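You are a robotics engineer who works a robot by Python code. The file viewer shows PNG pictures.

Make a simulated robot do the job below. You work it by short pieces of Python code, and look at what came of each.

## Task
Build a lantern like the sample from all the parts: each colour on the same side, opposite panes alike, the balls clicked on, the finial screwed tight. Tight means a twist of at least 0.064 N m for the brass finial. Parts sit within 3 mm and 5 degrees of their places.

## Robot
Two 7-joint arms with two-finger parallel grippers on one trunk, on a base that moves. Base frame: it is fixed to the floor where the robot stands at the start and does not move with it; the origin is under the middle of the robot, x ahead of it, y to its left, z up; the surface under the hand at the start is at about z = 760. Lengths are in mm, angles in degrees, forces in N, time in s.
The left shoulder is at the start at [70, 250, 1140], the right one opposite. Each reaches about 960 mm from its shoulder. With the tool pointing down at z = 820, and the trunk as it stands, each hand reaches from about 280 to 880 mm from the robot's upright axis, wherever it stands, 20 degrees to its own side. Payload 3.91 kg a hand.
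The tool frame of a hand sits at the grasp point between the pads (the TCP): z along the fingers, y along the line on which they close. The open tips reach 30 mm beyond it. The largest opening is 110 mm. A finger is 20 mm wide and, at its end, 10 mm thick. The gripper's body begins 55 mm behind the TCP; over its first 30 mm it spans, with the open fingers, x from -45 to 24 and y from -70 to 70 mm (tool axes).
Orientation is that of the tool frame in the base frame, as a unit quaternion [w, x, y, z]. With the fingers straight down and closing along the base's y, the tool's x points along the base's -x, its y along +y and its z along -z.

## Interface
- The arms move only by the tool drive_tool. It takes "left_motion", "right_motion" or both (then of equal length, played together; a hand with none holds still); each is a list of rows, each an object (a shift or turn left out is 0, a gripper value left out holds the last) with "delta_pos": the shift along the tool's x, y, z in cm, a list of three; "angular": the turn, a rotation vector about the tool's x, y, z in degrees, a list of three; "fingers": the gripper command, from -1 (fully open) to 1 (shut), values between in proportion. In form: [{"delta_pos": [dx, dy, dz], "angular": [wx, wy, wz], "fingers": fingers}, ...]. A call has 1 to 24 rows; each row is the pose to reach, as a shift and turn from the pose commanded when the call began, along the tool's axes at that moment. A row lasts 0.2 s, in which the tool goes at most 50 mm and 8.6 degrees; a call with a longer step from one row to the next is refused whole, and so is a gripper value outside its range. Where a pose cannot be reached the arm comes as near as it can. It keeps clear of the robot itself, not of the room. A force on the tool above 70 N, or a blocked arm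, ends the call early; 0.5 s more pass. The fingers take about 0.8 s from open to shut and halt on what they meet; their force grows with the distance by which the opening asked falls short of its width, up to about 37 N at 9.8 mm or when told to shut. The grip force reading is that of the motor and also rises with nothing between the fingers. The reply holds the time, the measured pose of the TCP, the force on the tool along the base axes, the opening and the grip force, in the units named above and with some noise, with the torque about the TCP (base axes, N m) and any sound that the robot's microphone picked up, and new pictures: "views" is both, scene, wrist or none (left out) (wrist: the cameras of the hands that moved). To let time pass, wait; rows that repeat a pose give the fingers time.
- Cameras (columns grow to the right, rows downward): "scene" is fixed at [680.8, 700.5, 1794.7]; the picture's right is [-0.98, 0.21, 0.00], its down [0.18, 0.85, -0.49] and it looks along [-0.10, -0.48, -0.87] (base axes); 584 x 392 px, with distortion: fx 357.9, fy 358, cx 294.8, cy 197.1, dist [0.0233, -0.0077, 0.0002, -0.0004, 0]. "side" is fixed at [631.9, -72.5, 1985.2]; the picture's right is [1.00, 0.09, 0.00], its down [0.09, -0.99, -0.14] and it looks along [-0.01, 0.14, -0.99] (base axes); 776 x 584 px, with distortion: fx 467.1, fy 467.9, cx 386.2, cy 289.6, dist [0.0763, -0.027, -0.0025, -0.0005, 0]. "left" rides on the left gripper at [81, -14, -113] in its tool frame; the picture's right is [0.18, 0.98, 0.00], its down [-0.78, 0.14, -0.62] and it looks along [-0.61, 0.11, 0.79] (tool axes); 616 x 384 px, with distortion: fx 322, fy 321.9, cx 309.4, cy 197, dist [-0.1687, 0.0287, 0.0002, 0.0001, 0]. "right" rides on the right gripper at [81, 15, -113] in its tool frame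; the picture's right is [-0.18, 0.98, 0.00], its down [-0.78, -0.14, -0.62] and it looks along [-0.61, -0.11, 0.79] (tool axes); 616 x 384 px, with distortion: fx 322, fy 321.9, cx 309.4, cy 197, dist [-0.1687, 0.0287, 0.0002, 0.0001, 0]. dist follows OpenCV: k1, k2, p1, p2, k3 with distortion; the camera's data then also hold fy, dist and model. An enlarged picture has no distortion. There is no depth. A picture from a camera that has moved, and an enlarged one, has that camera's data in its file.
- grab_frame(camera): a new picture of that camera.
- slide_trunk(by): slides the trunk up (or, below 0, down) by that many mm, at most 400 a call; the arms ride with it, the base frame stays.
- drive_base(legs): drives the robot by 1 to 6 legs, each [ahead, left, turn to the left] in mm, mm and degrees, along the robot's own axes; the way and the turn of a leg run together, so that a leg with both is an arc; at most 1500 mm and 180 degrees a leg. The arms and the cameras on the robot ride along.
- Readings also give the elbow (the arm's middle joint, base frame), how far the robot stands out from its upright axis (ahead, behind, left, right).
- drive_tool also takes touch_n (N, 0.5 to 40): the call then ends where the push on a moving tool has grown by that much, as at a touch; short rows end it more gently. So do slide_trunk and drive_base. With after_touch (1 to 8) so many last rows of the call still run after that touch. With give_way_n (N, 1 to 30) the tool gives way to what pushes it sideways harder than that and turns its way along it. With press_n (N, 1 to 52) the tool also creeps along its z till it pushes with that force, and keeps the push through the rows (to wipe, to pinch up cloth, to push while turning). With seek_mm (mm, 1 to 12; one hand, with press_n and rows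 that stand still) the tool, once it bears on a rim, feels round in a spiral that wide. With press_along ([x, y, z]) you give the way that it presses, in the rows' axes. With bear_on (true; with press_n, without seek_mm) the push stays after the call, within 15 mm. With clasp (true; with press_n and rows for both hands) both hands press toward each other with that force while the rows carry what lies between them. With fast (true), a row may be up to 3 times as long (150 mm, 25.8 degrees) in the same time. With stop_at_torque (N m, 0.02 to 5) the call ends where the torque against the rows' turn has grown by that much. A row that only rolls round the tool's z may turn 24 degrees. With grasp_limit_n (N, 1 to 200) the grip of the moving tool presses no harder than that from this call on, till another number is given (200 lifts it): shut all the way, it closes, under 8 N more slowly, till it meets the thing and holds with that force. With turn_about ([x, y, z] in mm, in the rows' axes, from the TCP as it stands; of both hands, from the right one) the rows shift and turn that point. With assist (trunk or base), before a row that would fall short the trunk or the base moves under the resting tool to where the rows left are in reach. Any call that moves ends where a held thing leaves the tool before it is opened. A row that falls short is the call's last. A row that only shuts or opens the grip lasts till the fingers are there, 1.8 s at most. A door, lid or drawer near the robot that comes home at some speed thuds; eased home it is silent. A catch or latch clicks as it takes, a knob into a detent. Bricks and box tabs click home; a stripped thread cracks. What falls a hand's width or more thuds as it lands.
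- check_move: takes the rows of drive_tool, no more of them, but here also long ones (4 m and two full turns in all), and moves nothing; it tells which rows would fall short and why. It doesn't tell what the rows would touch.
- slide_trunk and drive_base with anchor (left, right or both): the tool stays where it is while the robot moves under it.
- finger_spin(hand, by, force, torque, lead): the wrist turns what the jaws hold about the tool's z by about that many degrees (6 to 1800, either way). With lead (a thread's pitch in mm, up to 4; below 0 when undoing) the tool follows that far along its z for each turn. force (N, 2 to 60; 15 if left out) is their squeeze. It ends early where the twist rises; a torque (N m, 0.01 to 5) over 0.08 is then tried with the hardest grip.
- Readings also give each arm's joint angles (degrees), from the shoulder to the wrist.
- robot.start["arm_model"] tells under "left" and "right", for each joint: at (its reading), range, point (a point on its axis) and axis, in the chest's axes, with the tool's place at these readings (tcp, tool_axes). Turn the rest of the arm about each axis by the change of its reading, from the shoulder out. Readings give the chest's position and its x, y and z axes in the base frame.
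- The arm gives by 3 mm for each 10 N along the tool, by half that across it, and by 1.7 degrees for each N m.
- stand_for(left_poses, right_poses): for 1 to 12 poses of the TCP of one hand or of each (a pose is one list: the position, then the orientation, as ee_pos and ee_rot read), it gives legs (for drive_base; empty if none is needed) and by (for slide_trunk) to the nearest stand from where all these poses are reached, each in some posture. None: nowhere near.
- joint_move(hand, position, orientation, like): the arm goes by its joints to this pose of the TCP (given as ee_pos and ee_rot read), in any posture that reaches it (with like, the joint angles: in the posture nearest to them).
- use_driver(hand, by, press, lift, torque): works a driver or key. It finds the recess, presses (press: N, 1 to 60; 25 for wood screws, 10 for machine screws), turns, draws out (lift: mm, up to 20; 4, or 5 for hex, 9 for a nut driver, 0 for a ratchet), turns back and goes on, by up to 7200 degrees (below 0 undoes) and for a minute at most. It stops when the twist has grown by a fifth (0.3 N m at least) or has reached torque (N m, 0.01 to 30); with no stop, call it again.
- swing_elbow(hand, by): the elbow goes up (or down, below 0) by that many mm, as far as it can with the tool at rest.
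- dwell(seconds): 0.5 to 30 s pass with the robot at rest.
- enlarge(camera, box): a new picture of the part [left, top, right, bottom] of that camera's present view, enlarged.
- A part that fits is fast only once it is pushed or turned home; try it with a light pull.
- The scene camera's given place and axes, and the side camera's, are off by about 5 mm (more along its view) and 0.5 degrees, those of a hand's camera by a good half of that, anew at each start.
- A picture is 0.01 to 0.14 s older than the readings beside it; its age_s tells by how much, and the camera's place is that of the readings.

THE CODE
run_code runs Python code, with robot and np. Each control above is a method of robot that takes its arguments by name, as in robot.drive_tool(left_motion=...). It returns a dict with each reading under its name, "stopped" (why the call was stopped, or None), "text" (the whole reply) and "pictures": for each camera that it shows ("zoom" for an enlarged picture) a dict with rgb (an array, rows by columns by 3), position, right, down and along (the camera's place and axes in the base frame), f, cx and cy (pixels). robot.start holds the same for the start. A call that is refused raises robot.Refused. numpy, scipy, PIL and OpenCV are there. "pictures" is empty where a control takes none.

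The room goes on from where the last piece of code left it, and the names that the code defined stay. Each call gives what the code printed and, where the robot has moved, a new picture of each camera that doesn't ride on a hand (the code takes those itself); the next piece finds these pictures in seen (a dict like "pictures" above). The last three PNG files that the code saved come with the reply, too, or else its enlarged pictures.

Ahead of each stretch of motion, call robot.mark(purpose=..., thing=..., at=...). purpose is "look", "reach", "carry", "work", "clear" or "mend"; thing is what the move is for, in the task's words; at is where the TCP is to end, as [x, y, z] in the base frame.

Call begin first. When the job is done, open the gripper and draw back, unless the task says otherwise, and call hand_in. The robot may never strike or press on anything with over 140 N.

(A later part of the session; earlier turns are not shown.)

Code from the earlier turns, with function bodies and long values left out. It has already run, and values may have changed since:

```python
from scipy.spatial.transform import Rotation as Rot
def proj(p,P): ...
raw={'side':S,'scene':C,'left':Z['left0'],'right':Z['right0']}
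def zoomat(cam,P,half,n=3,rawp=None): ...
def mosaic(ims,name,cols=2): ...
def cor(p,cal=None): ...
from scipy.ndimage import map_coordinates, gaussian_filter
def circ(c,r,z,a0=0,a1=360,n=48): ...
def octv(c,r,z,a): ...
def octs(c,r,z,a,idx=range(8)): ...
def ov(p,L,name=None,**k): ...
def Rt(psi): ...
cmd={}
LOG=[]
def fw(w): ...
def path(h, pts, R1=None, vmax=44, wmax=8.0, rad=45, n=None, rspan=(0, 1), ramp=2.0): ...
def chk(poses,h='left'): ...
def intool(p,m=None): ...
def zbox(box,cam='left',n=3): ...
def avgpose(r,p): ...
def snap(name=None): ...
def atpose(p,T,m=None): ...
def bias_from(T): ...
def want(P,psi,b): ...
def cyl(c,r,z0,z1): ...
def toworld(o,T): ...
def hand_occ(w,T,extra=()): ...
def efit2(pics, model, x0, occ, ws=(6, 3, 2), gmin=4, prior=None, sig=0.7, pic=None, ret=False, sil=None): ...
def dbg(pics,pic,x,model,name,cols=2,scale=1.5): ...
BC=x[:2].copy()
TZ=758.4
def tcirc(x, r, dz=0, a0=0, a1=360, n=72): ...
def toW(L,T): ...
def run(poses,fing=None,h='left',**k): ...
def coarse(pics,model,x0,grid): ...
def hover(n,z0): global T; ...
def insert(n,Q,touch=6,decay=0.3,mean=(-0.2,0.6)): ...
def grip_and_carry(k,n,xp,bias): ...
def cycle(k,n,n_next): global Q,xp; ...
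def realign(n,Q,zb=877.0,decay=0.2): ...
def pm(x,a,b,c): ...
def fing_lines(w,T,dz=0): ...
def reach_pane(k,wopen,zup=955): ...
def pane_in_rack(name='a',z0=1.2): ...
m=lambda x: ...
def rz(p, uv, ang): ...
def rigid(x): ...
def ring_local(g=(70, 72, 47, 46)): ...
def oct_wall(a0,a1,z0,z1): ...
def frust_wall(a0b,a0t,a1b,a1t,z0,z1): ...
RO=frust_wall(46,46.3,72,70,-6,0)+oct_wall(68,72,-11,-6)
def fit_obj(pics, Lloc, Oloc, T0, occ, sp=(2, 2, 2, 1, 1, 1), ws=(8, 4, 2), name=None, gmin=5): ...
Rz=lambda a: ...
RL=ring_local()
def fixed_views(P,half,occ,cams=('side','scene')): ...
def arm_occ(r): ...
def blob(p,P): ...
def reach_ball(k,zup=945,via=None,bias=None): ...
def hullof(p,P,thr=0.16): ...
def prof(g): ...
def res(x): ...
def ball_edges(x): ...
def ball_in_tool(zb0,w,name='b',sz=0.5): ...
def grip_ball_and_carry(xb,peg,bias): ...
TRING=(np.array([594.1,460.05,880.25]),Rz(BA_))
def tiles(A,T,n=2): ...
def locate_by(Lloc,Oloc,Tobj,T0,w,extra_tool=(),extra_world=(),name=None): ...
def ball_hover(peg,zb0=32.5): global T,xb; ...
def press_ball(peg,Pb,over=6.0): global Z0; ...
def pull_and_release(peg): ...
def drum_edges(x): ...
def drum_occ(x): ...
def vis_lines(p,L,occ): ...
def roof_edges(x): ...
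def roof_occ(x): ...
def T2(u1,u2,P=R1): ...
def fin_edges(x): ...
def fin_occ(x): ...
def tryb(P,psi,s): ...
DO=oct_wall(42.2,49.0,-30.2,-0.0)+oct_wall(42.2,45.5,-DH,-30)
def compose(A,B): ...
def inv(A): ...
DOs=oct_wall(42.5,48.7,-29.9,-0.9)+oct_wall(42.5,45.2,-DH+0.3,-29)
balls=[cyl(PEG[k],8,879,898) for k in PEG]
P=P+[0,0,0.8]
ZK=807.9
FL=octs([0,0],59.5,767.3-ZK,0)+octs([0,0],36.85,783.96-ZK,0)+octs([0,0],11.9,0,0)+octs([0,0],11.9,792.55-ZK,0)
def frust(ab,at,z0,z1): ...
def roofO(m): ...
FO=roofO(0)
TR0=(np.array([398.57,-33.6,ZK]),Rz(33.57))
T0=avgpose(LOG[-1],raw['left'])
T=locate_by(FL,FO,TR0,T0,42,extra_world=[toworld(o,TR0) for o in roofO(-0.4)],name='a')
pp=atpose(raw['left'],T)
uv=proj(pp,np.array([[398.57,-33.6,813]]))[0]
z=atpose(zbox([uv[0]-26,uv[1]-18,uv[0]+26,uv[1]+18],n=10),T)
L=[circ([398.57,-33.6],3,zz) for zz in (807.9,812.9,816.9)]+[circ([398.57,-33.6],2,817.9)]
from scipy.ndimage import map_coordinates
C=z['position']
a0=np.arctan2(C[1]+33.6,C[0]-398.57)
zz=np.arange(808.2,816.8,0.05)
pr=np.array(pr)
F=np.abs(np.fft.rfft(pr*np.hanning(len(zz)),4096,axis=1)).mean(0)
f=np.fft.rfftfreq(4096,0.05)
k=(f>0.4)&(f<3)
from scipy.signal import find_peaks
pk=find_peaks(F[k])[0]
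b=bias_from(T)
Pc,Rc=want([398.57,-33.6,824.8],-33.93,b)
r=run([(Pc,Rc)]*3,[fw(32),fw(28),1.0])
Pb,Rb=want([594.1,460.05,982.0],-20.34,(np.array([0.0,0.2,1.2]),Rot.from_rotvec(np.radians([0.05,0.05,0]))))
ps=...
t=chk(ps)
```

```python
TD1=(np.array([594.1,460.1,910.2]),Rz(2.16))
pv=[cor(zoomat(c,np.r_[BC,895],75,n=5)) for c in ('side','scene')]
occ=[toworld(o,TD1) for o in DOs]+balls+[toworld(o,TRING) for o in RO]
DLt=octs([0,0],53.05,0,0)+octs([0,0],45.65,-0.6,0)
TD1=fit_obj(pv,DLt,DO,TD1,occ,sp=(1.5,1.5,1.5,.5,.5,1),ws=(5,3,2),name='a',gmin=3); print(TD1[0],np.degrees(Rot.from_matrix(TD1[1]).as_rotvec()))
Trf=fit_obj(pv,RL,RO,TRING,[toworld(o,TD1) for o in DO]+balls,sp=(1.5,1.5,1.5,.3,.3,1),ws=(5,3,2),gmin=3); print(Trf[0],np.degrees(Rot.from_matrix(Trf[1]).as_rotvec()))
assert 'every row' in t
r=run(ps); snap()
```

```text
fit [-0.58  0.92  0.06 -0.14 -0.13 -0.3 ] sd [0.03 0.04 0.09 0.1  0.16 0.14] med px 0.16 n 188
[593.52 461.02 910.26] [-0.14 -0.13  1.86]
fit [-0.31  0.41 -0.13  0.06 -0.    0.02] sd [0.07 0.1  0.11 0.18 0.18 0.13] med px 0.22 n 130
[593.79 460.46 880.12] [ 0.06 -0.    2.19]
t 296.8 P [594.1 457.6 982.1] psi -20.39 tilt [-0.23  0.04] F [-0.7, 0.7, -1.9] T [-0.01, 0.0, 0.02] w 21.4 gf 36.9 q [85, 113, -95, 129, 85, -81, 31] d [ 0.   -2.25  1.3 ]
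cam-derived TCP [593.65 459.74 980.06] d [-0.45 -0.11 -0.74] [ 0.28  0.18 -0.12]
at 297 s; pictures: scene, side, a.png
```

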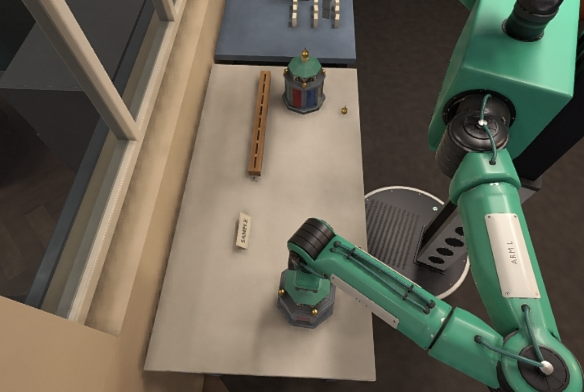

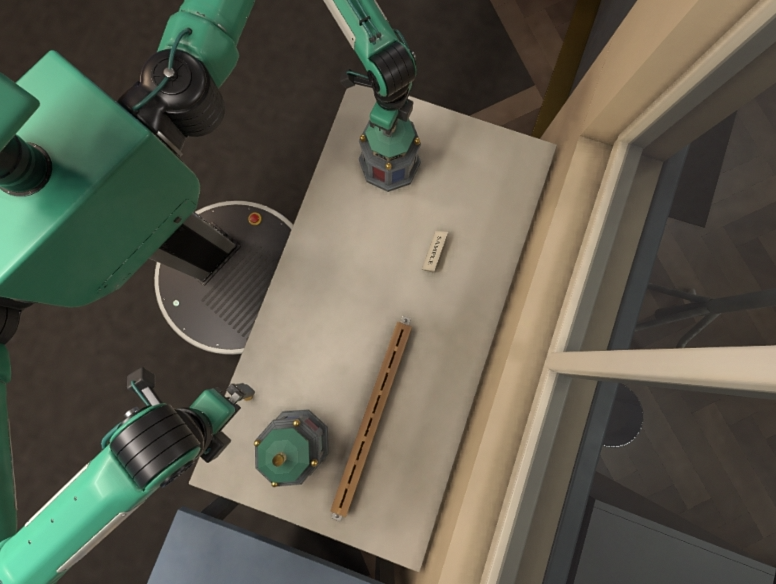

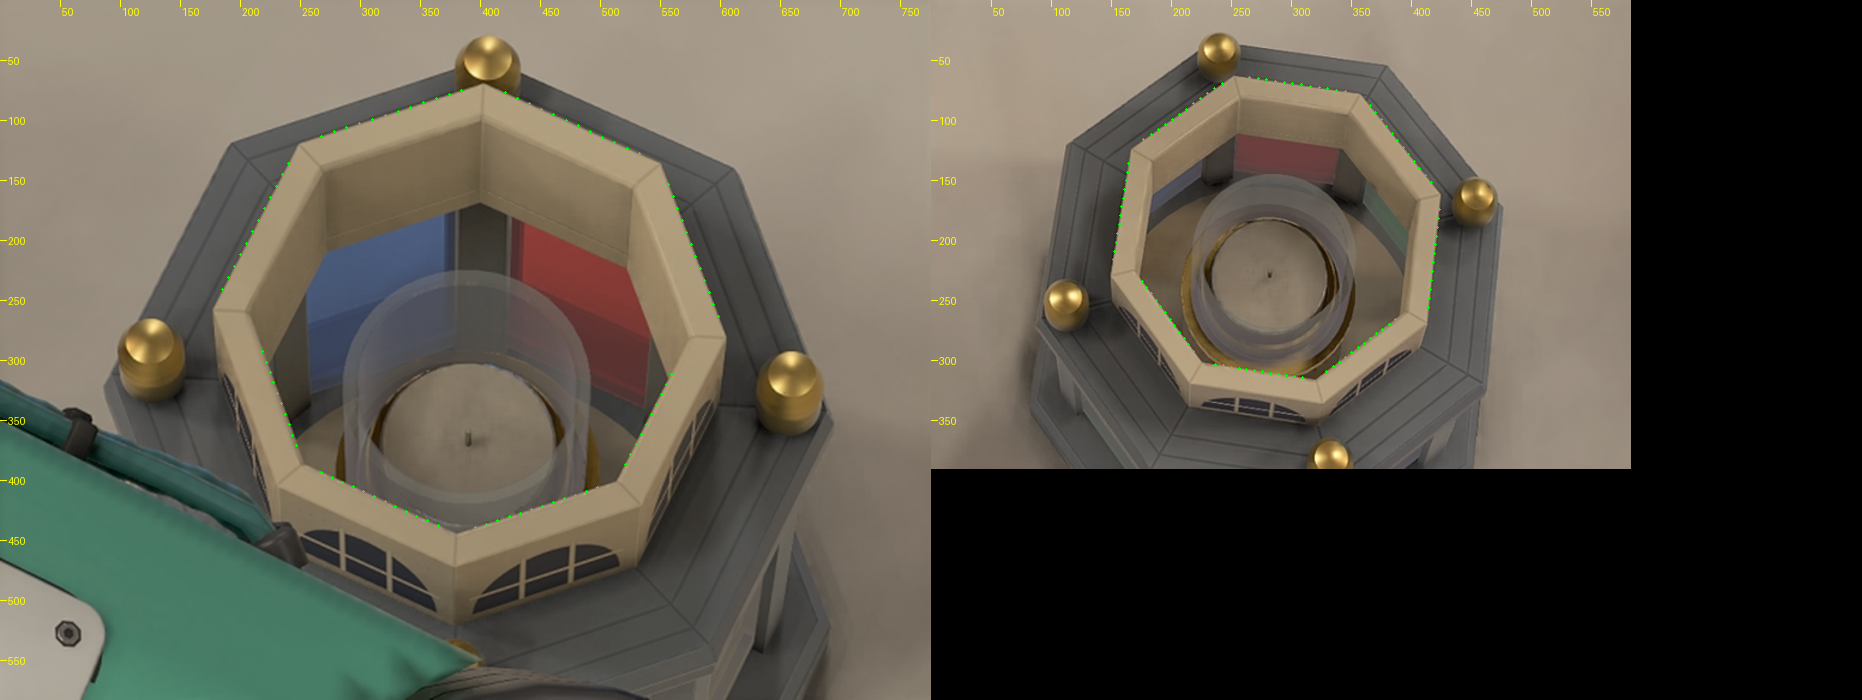

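```python
T0=avgpose(LOG[-1],raw['left'])
Rrt=Rt(-33.93).T@Rz(33.57); TRt=(np.array([0,0,16.9]),Rrt)
FL2=FL+octs([0,0],59.5,764.5-ZK,0)
def roof_state(dbgname=None):
    global TRt,T
    T0=avgpose(LOG[-1],raw['left']); Tr0=compose(T0,TRt)
    hp=[atpose(q,T0) for q in tiles(np.vstack(toW(FL,Tr0)),T0)]
    Tr=fit_obj(hp,FL,FO,Tr0,hand_occ(21.4,T0)+[toworld(o,Tr0) for o in roofO(-0.4)],sp=(1,1,1,.7,.7,.7),name=dbgname)
    TRt=compose(inv(T0),Tr); print('roof in tool',TRt[0],np.degrees(Rot.from_matrix(TRt[1]@Rrt.T).as_rotvec()))
    T=locate_by(RL,RO,TRING,T0,21.4,[toworld(o,TRt) for o in roofO(0.6)],balls+[toworld(o,TD1) for o in DO],name='a')
    Tr=compose(T,TRt); sp_=Tr[0]+Tr[1]@[0,0,TZ-ZK]
    print('hand cam: spigot',sp_-np.r_[TRING[0][:2],0],np.degrees(Rot.from_matrix(Tr[1]).as_rotvec()))
    pv=[cor(zoomat(c,np.r_[BC,915],80,n=5)) for c in ('side','scene')]
    oc=hand_occ(21.4,T)+arm_occ(LOG[-1])+[toworld(o,Tr) for o in roofO(-0.4)]
    Tr2=fit_obj(pv,FL,FO,Tr,oc,sp=(1.5,1.5,1.5,.3,.3,.5),ws=(5,3,2),gmin=3,name='c'); sp2=Tr2[0]+Tr2[1]@[0,0,TZ-ZK]
    print('fixed: spigot - drum',sp2-np.r_[TD1[0][:2],0],np.degrees(Rot.from_matrix(Tr2[1]).as_rotvec()))
    return Tr,Tr2
Tr,Tr2=roof_state('b')
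```

```text
fit [ 0.31 -0.36 -0.29 -0.04 -0.38  0.45] sd [0.11 0.13 0.1  0.14 0.13 0.11] med px 0.12 n 72
roof in tool [-0.42 -0.23 17.19] [-0.09 -0.37 -0.45]
fit [-0.17 -0.19 -0.55  0.01  0.01  0.05] sd [0.06 0.05 0.23 0.1  0.1  0.1 ] med px 0.22 n 42
located [594.02 458.88 981.63] psi -20.48 tilt [-0.17  0.12] bias [-0.08 -0.97  0.83] [ 0.17  0.22 -0.14]
hand cam: spigot [  0.37  -1.43 914.94] [-0.01 -0.23 47.48]
fit [-0.19  0.04  0.03  0.    0.01 -0.05] sd [0.3  0.83 1.28 0.3  0.29 0.33] med px 0.1 n 15
fixed: spigot - drum [  0.75  -2.36 914.97] [-0.01 -0.22 47.43]
at 297 s; pictures: b.png, a.png, c.png
```

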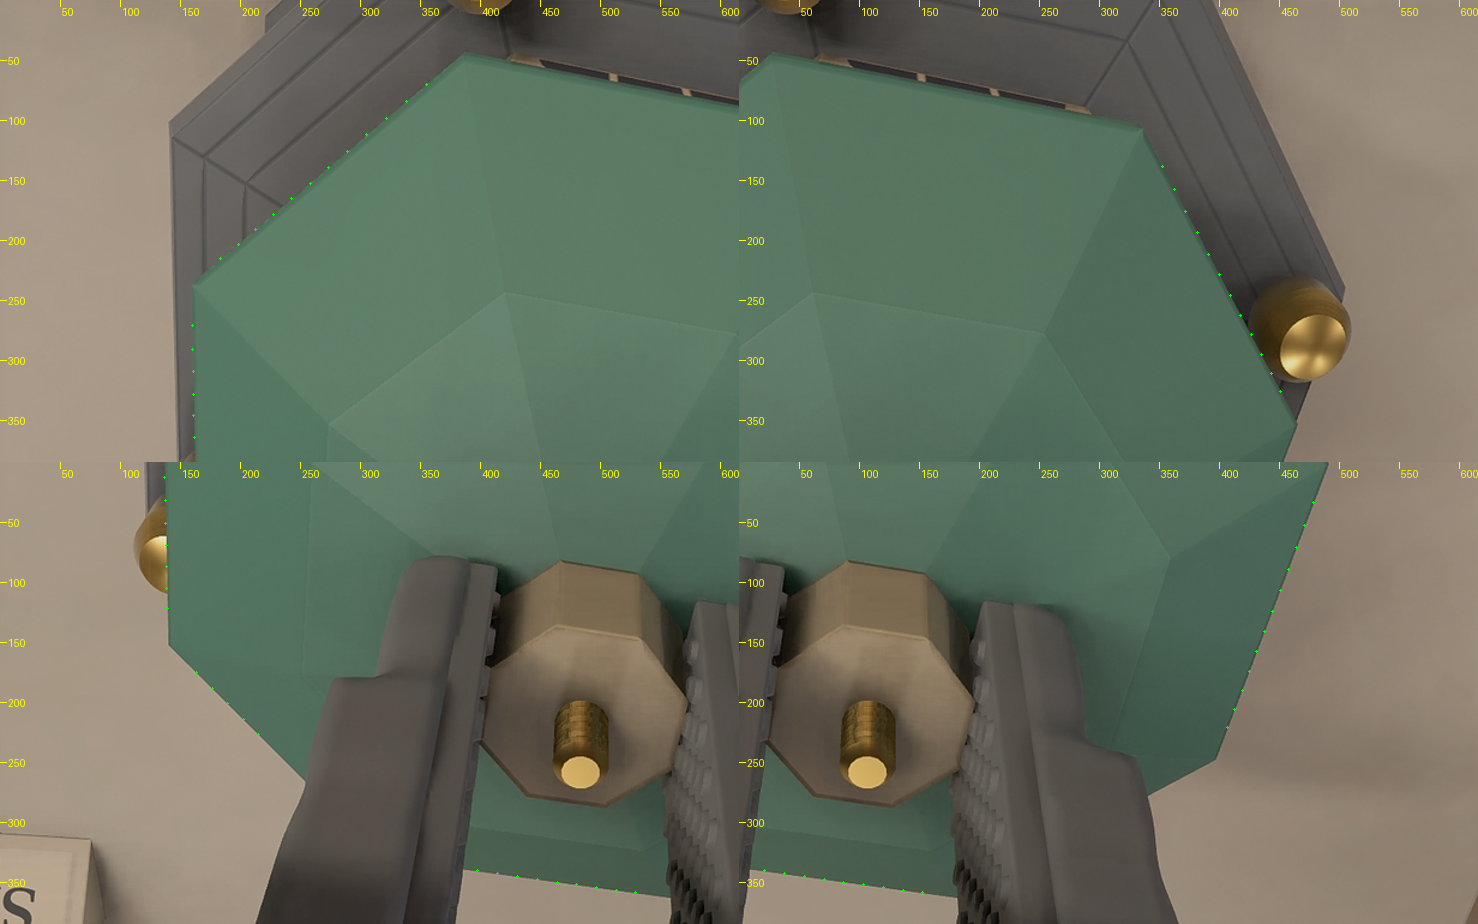

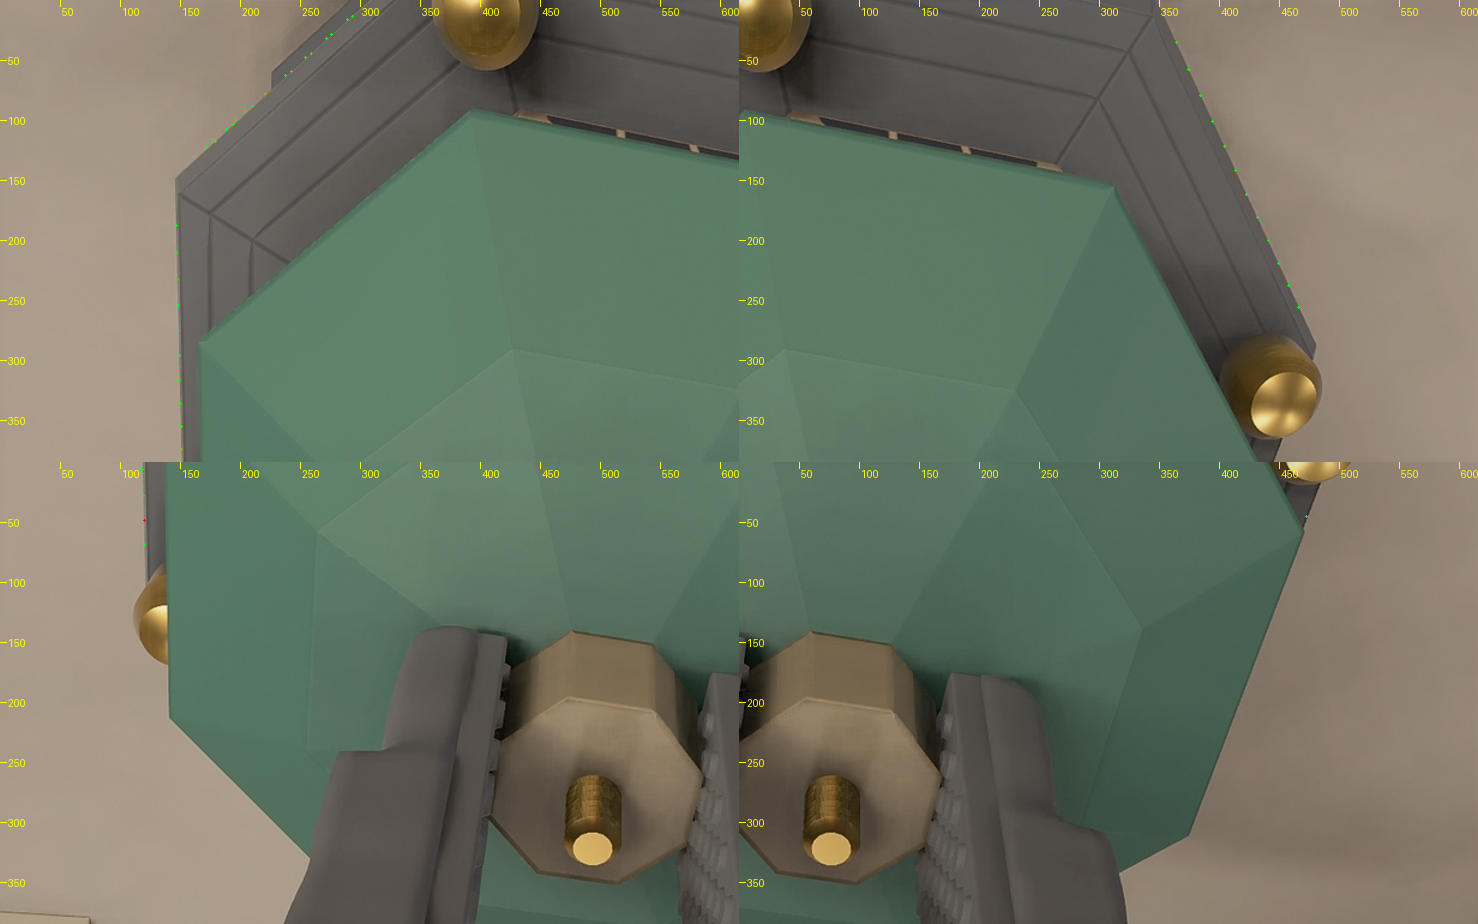

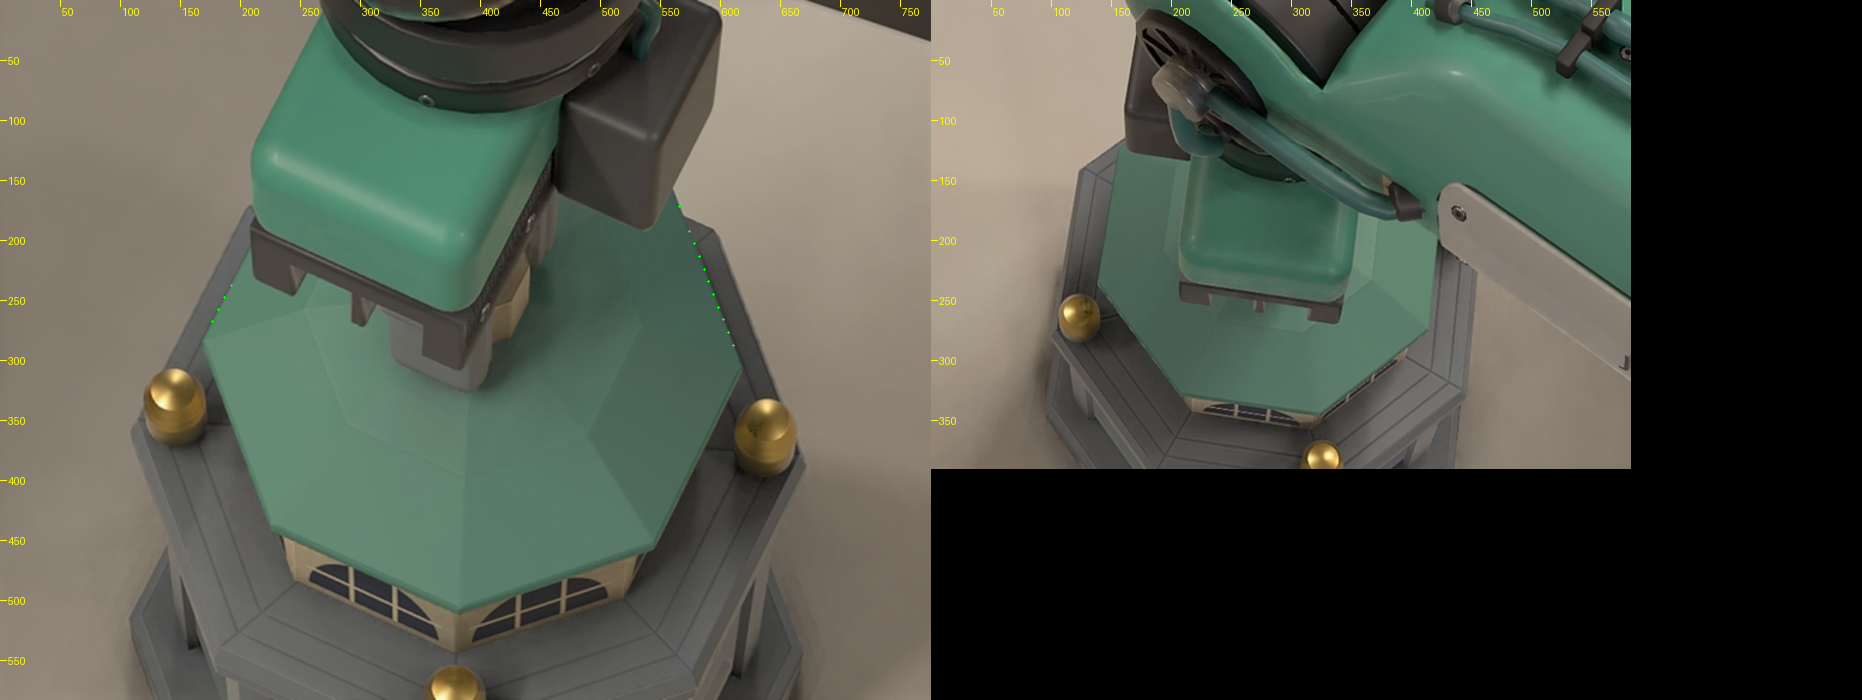

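```python
P,R=cmd['left']; Q=P+[-0.6,1.8,0]; Rq=Rot.from_rotvec(np.radians([0.0,0.1,-0.5])).as_matrix()@R
r=run([(Q+[0,0,z],Rq) for z in (-0.8,-3,-5.5,-8,-10,-11.8,-11.8,-11.8)],touch_n=9); print(r['stopped'])
snap(); Tr,Tr2=roof_state()
```

```text
t 298.6 P [593.8 461.2 971.2] psi -21.09 tilt [-0.2   0.15] F [0.6, -1.9, 2.1] T [0.02, -0.07, 0.02] w 21.4 gf 36.9 q [84, 113, -96, 129, 84, -80, 30] d [ 0.3  -0.45  2.2 ]
    ['left_mean force: [0.75, -0.9, 3.03]']
None
cam-derived TCP [594.84 461.11 971.1 ] d [ 1.34 -0.54  2.1 ] [ 0.3   0.12 -0.17]
fit [ 0.37 -1.07  1.03  1.47  0.54  0.07] sd [0.11 0.16 0.12 0.17 0.14 0.13] med px 0.41 n 69
roof in tool [-1.15 -1.09 16.15] [-1.27  0.66 -0.52]
fit [ 0.24 -0.1  -0.12  0.02  0.   -0.03] sd [0.06 0.05 0.2  0.1  0.1  0.09] med px 0.46 n 57
located [594.06 461.29 971.27] psi -21.02 tilt [-0.18  0.18] bias [ 0.56 -0.36  2.27] [ 0.23  0.13 -0.18]
hand cam: spigot [  0.3    1.24 905.63] [ 1.65 -0.33 47.  ]
fit [-0.11 -0.5  -0.31 -0.03 -0.    0.09] sd [0.29 0.83 1.28 0.3  0.29 0.33] med px 0.18 n 16
fixed: spigot - drum [  0.76  -0.26 905.32] [ 1.63 -0.32 47.09]
at 299 s; pictures: scene, side, a.png, c.png
```

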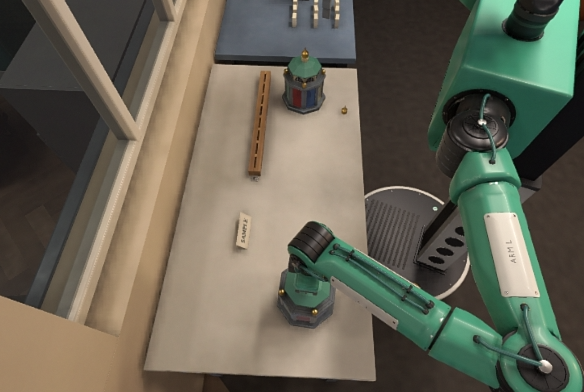

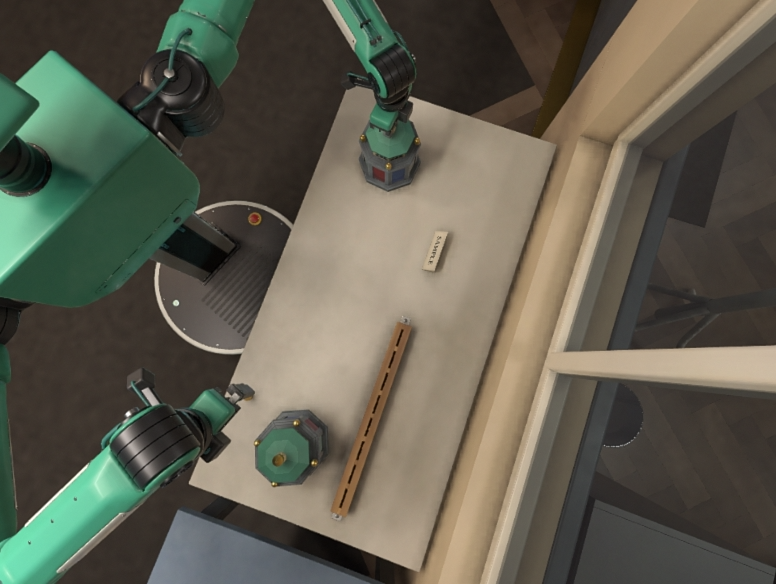

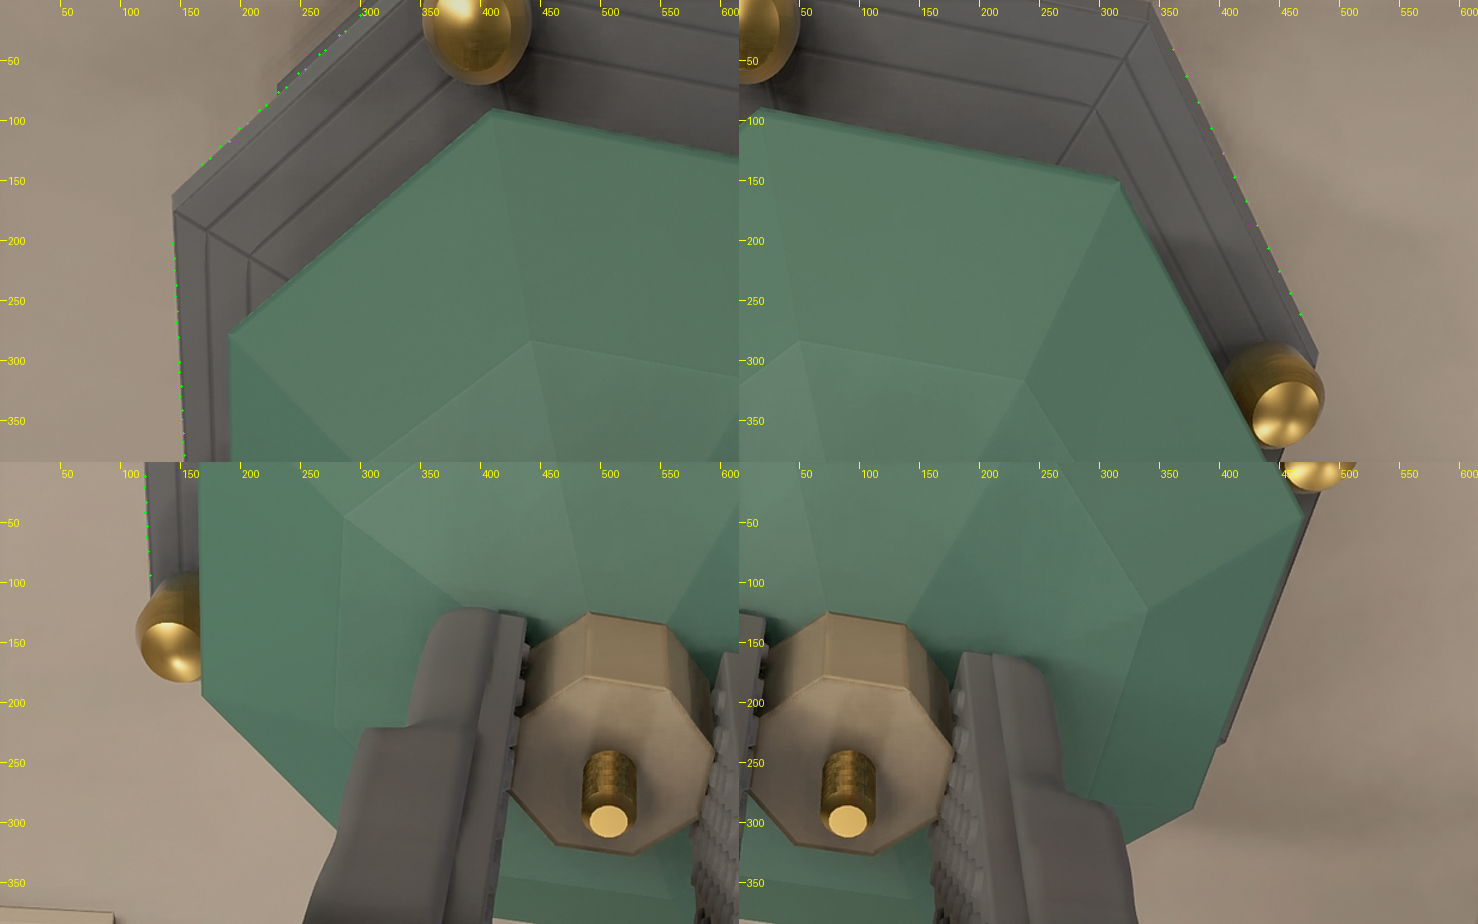

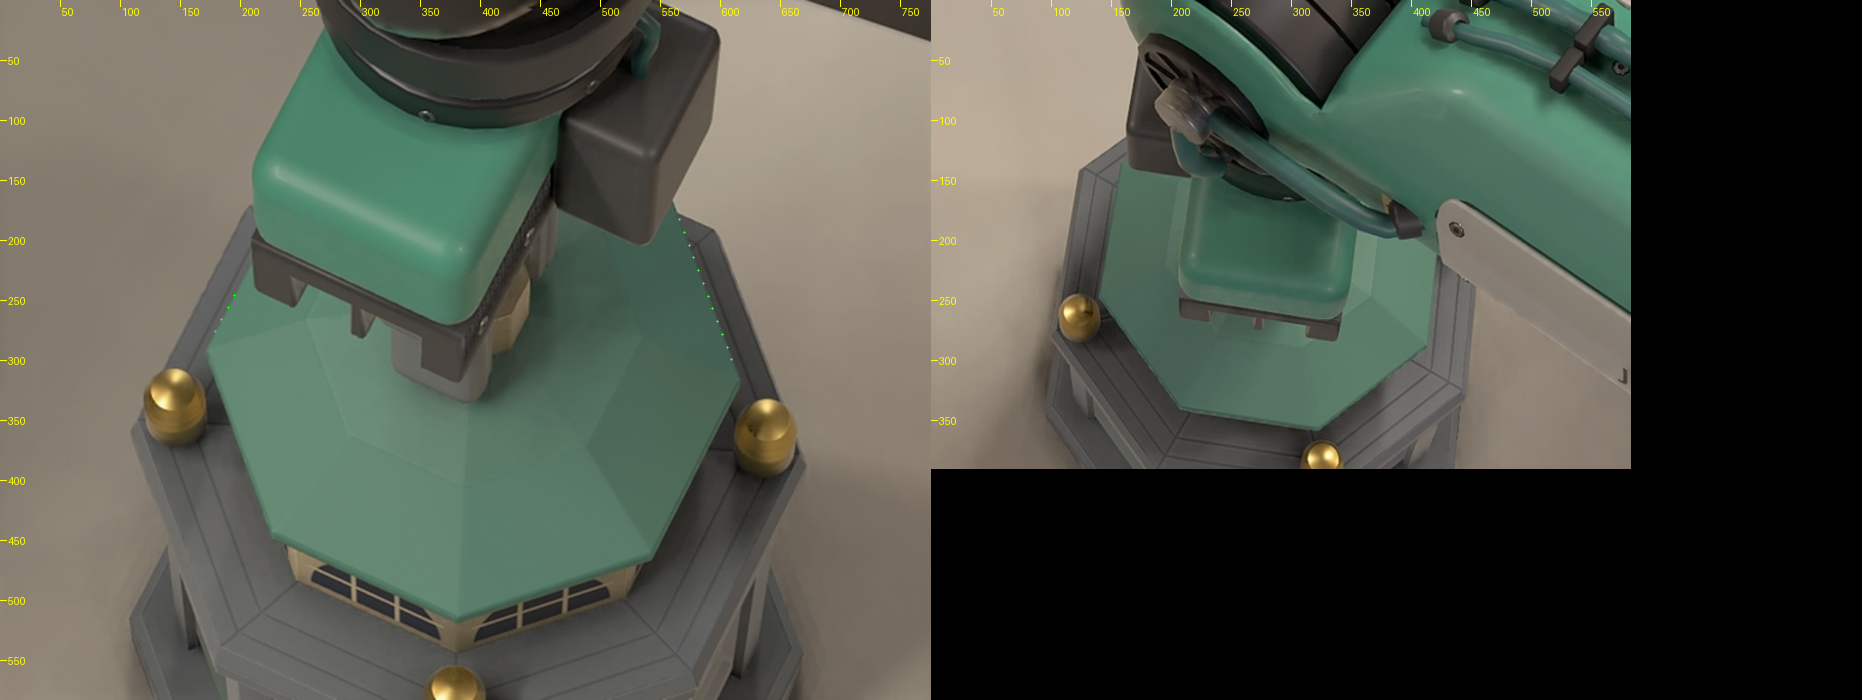

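```python
def fit_all(pics,Lloc,T0,occ,sp=(2,2,2,2,2,2),ws=(5,3,2),gmin=1.2,name=None):
    Tx=lambda x:(T0[0]+x[:3],Rot.from_rotvec(np.radians(x[3:6])).as_matrix()@T0[1]); m=lambda x:toW(Lloc,Tx(x))
    x=efit2(pics,m,np.zeros(6),occ,ws=ws,gmin=gmin,prior=lambda x:x/np.array(sp),sig=1.0)
    if name: dbg(pics,lambda p,x:p,x,m,name,scale=1.2)
    return Tx(x)
FL3=octs([0,0],59.5,767.3-ZK,0)+octs([0,0],36.85,783.96-ZK,0)+octs([0,0],11.9,792.55-ZK,0)+[circ([0,0],2.0,10.0)]
Tr0=compose(T,(np.array([-0.42,-0.23,17.19]),Rrt))
hp=[atpose(q,T) for q in tiles(np.vstack(toW(FL,Tr0)),T,n=4)]
pv=[cor(zoomat(c,np.r_[BC,915],80,n=6)) for c in ('side','scene')]
oc=hand_occ(21.4,T)+[toworld(o,Tr0) for o in roofO(-0.5)]
for nm,pics in (('hand',hp),('fixed',pv),('all',hp+pv)):
    Tq=fit_all(pics,FL3,Tr0,oc,ws=(7,4,2),name='a' if nm=='hand' else ('b' if nm=='fixed' else None))
    print(nm,Tq[0],'spigot',Tq[0]+Tq[1]@[0,0,TZ-ZK]-np.r_[TD1[0][:2],0],'tilt',np.degrees(Tq[1][:2,2]),'edge z',np.round([ (Tq[0]+Tq[1]@v)[2] for v in octv([0,0],59.5,767.3-ZK,0)[:8]],1))
```

```text
fit [ 0.31  0.16  0.2  -0.17 -0.08  0.32] sd [0.03 0.02 0.05 0.03 0.03 0.09] med px 0.23 n 343
hand [594.63 461.13 954.28] spigot [  1.02   0.11 904.78] tilt [ 0.1  -0.01] edge z [913.6 913.7 913.8 913.8 913.7 913.7 913.6 913.6]
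fit [-0.49  2.04 -1.94 -2.49 -1.24  0.33] sd [0.11 0.13 0.2  0.27 0.2  0.18] med px 0.47 n 147
fixed [593.83 463.02 952.14] spigot [  1.23  -0.   902.69] tilt [-1.07  2.31] edge z [910.6 909.1 909.1 910.5 912.6 914.  914.  912.6]
fit [ 0.26  0.17  0.29 -0.18 -0.07  0.27] sd [0.02 0.01 0.04 0.03 0.03 0.08] med px 0.41 n 518
all [594.58 461.14 954.37] spigot [  0.96   0.12 904.87] tilt [ 0.11 -0.  ] edge z [913.7 913.8 913.9 913.9 913.8 913.8 913.7 913.7]
at 299 s; pictures: a.png, b.png
```

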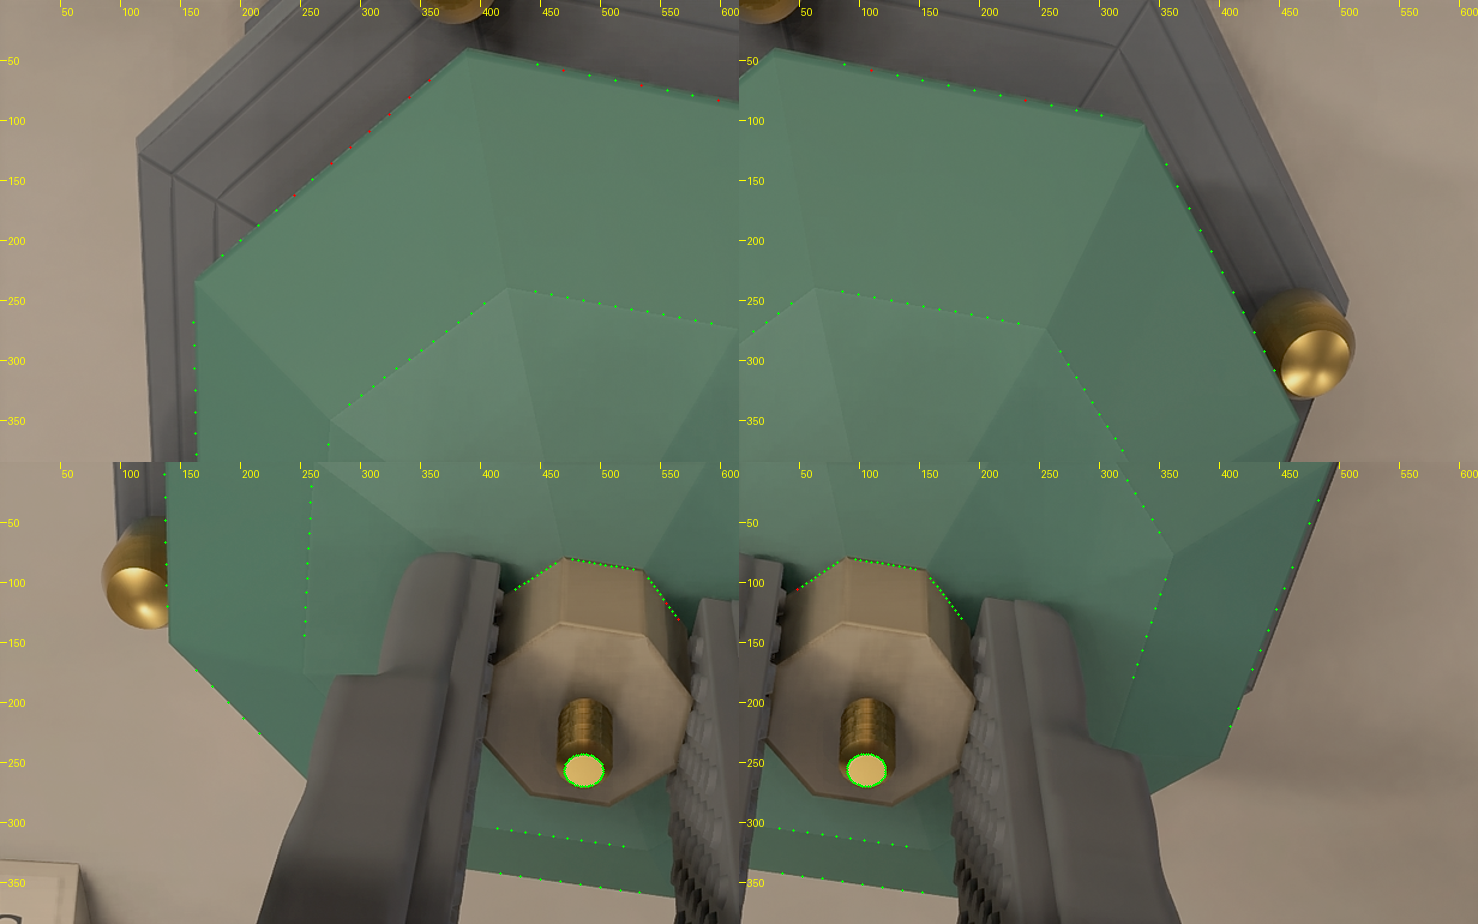

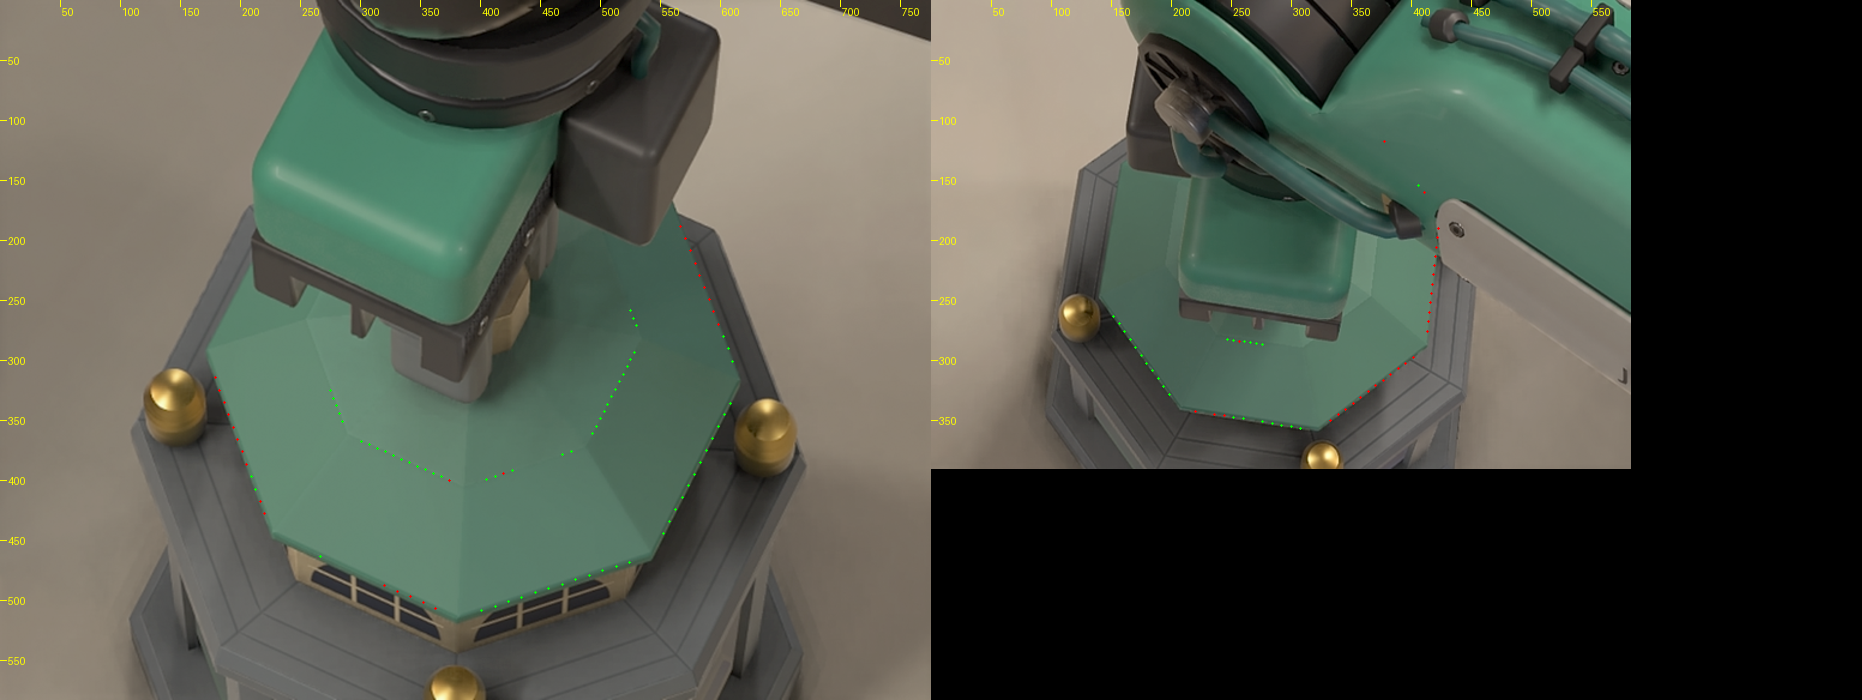

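```python
TRF=Tq
robot.mark(purpose='clear',thing='green roof',at=[594.1,460.0,971.0])
P,R=cmd['left']; P=P+[0,0,1.0]
r=run([(P,R)]*2,[fw(30),fw(38)])
robot.mark(purpose='reach',thing='brass finial',at=[294.4,-194.8,792.4])
Pc,Rc=want([294.37,-194.81,797.0],-45,(np.array([0.0,-0.2,-2.6]),Rot.from_rotvec(np.radians([0.2,0.2,0.08]))))
ps=path('left',[[P[0],P[1],1016],[565,300,1005],[470,50,915],[Pc[0]+3,Pc[1]+5,868],Pc],Rc,rad=[9,70,100,42],vmax=44,ramp=3.4,rspan=(0.1,0.85)); t=chk(ps)
for p_,R_ in ps: print(p_,round(np.linalg.norm(p_[:2]-BC)),round(np.linalg.norm(p_[:2]-Pc[:2])),round(np.linalg.norm(p_[:2]-[429.5,-296.8])),round(p_[2]-30))
```

```text
t 299.1 P [593.  461.7 969.6] psi -21.09 tilt [-0.32  0.18] F [-0.5, -1.0, -0.1] T [0.0, -0.02, 0.0] w 38.1 gf 0.1 q [84, 113, -96, 129, 84, -80, 30] d [-0.5   0.05 -0.4 ]
23 rows: every row is in reach
[593.5  461.65 976.28] 2 721 776 946
[593.5  461.65 995.11] 2 721 776 965
[ 590.91  446.99 1015.  ] 13 707 761 985
[ 583.52  405.04 1012.15] 56 666 719 982
[ 576.08  363.1  1009.24] 99 625 676 979
[ 566.86  321.82 1003.64] 141 584 634 974
[555.49 281.65 994.76] 183 543 592 965
[542.62 242.54 983.53] 223 503 551 954
[528.65 204.34 970.56] 264 463 511 941
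[514.28 166.52 956.95] 304 423 471 927
[499.78 128.71 943.4 ] 344 383 431 913
[483.06  91.39 931.18] 385 343 392 901
[463.92  54.76 920.51] 426 302 353 891
[442.93  18.81 911.1 ] 466 260 316 881
[420.47 -16.52 902.73] 507 218 280 873
[396.84 -51.27 895.24] 548 176 248 865
[372.34 -85.56 888.41] 589 134 219 858
[ 347.69 -119.76  881.7 ] 630 92 195 852
[ 323.05 -153.97  874.99] 671 50 178 845
[ 302.51 -182.67  853.57] 706 14 171 824
[ 296.06 -191.96  824.5 ] 717 3 170 794
[ 294.64 -194.15  805.86] 719 1 169 776
[ 294.37 -194.61  799.6 ] 720 0 169 770
at 299 s; pictures: scene, side
```

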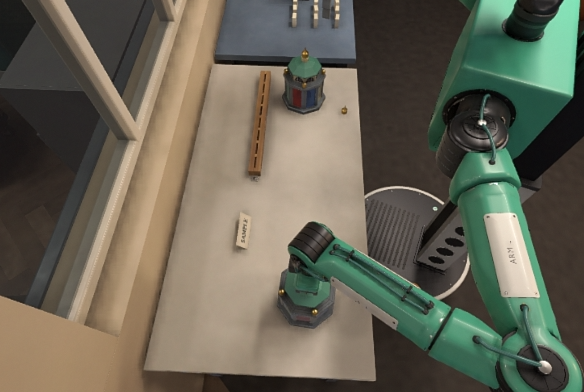

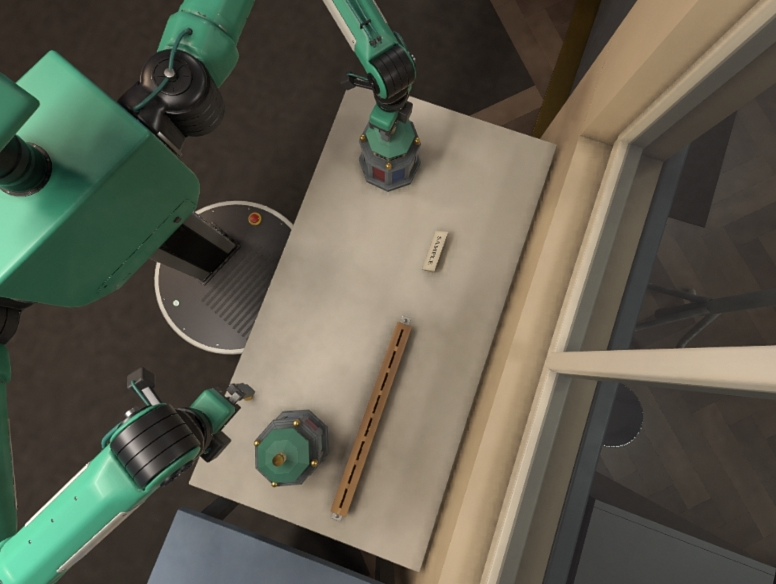

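```python
assert 'every row' in t
r=run(ps); print(r['left_elbow'],r['stopped']); snap()
FH=14.4; FT=35.3
def fin_loc(): return [circ([0,0],11,FH),circ([0,0],11,0.05),circ([0,0],0.8,FT)]
def fin_tool(x): return [tcirc(x,11,-FH),tcirc(x,11,0),tcirc(x,0.8,-FT)]
z=intool(zbox([255,95,365,205],n=5)); ov(z,fin_tool(np.array([0,0,797-TZ,0,0])),'a',scale=1.6,gamma=0.7)
```

```text
t 304.9 P [ 294.2 -193.6  795.3] psi -45.03 tilt [0.19 0.17] F [-0.1, 0.4, -0.1] T [0.04, 0.01, 0.01] w 38.1 gf 0.1 q [67, -4, -102, 87, 67, -80, 86] d [-0.17  1.01 -4.3 ]
[515.9, 94.7, 1064.6] None
cam-derived TCP [ 295.43 -192.01  794.21] d [ 1.06  2.6  -5.39] [0.45 0.19 0.13]
at 305 s; pictures: scene, side, a.png
```

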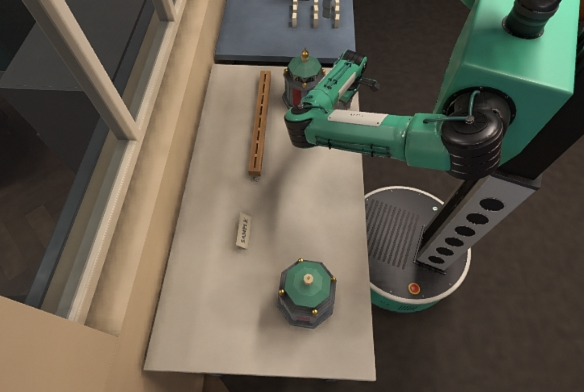

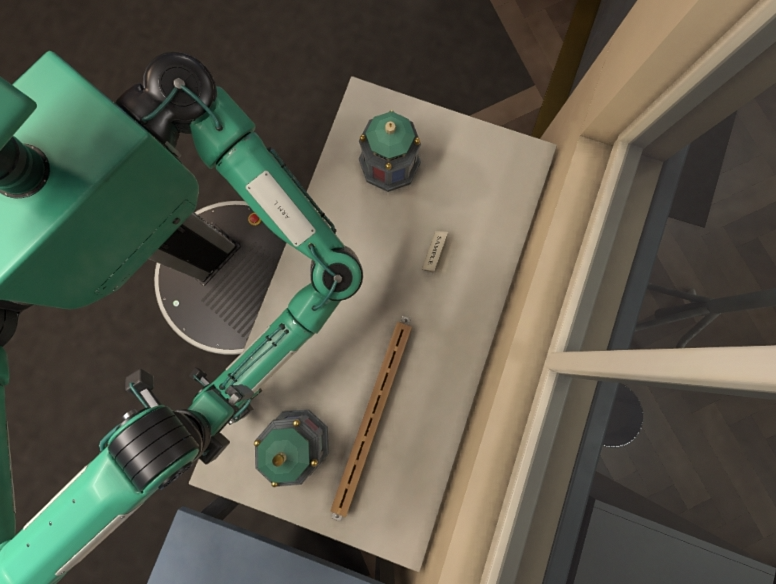

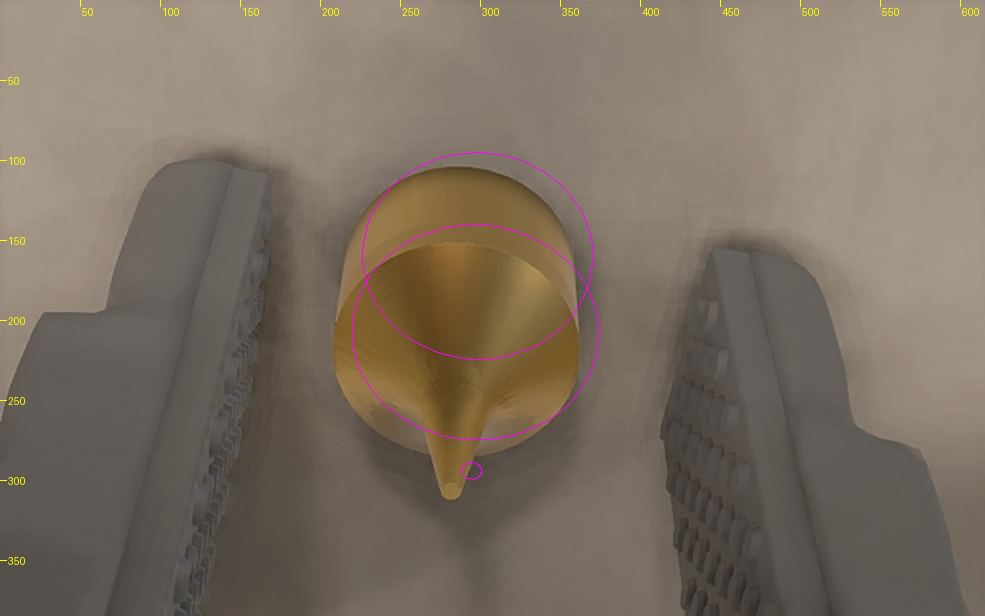

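```python
def fin_m(x): return [tcirc(x,11,-FH,n=90),tcirc(x,11,0,-62,62,30),tcirc(x,0.75,-x[5],n=16)]
x0=np.array([0,0,36.5,0,0,36.0])
x=coarse([z],lambda x:fin_m(x)[:2],x0,{0:np.arange(-4,4.1,0.25),1:np.arange(-4,4.1,0.25)}); print(x)
x=coarse([z],lambda x:fin_m(x)[2:],x,{5:np.arange(-2,2.1,0.2)}); print(x)
for sz in (5,0.6):
    xf=efit2([z],fin_m,x,[],ws=(4,3,2),gmin=2,prior=lambda x:np.r_[(x[2]-36.4)/sz,x[3:5]/0.25,(x[5]-35.6)/1.5],sig=1.5)
ov(z,fin_m(xf),'a',scale=1.6,gamma=0.7)
pv=[cor(zoomat(c,np.r_[BC,925],80,n=6)) for c in ('side','scene')]
FL4=FL+[circ([0,0],2.0,10.0)]
TRF2=fit_all(pv,FL4,(TRF[0]+[-0.3,0.3,0],TRF[1]),[toworld(o,TRF) for o in roofO(-0.6)],ws=(3,2),name='b'); print(TRF2[0],np.degrees(Rot.from_matrix(TRF2[1]).as_rotvec()))
```

```text
[-0.75 -1.5  36.5   0.    0.   36.  ]
[-0.75 -1.5  36.5   0.    0.   35.4 ]
fit [-0.75 -1.61 36.58  0.17  0.3  35.14] sd [0.16 0.05 0.27 0.15 0.18 0.18] med px 0.32 n 129
fit [-0.73 -1.62 36.55  0.17  0.3  35.14] sd [0.14 0.05 0.25 0.15 0.18 0.17] med px 0.31 n 129
fit [-0.13  0.08 -0.02 -0.12 -0.26  0.1 ] sd [0.03 0.03 0.05 0.05 0.06 0.13] med px 0.3 n 749
[594.16 461.53 954.34] [-0.17 -0.09 46.85]
at 305 s; pictures: a.png, b.png
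```

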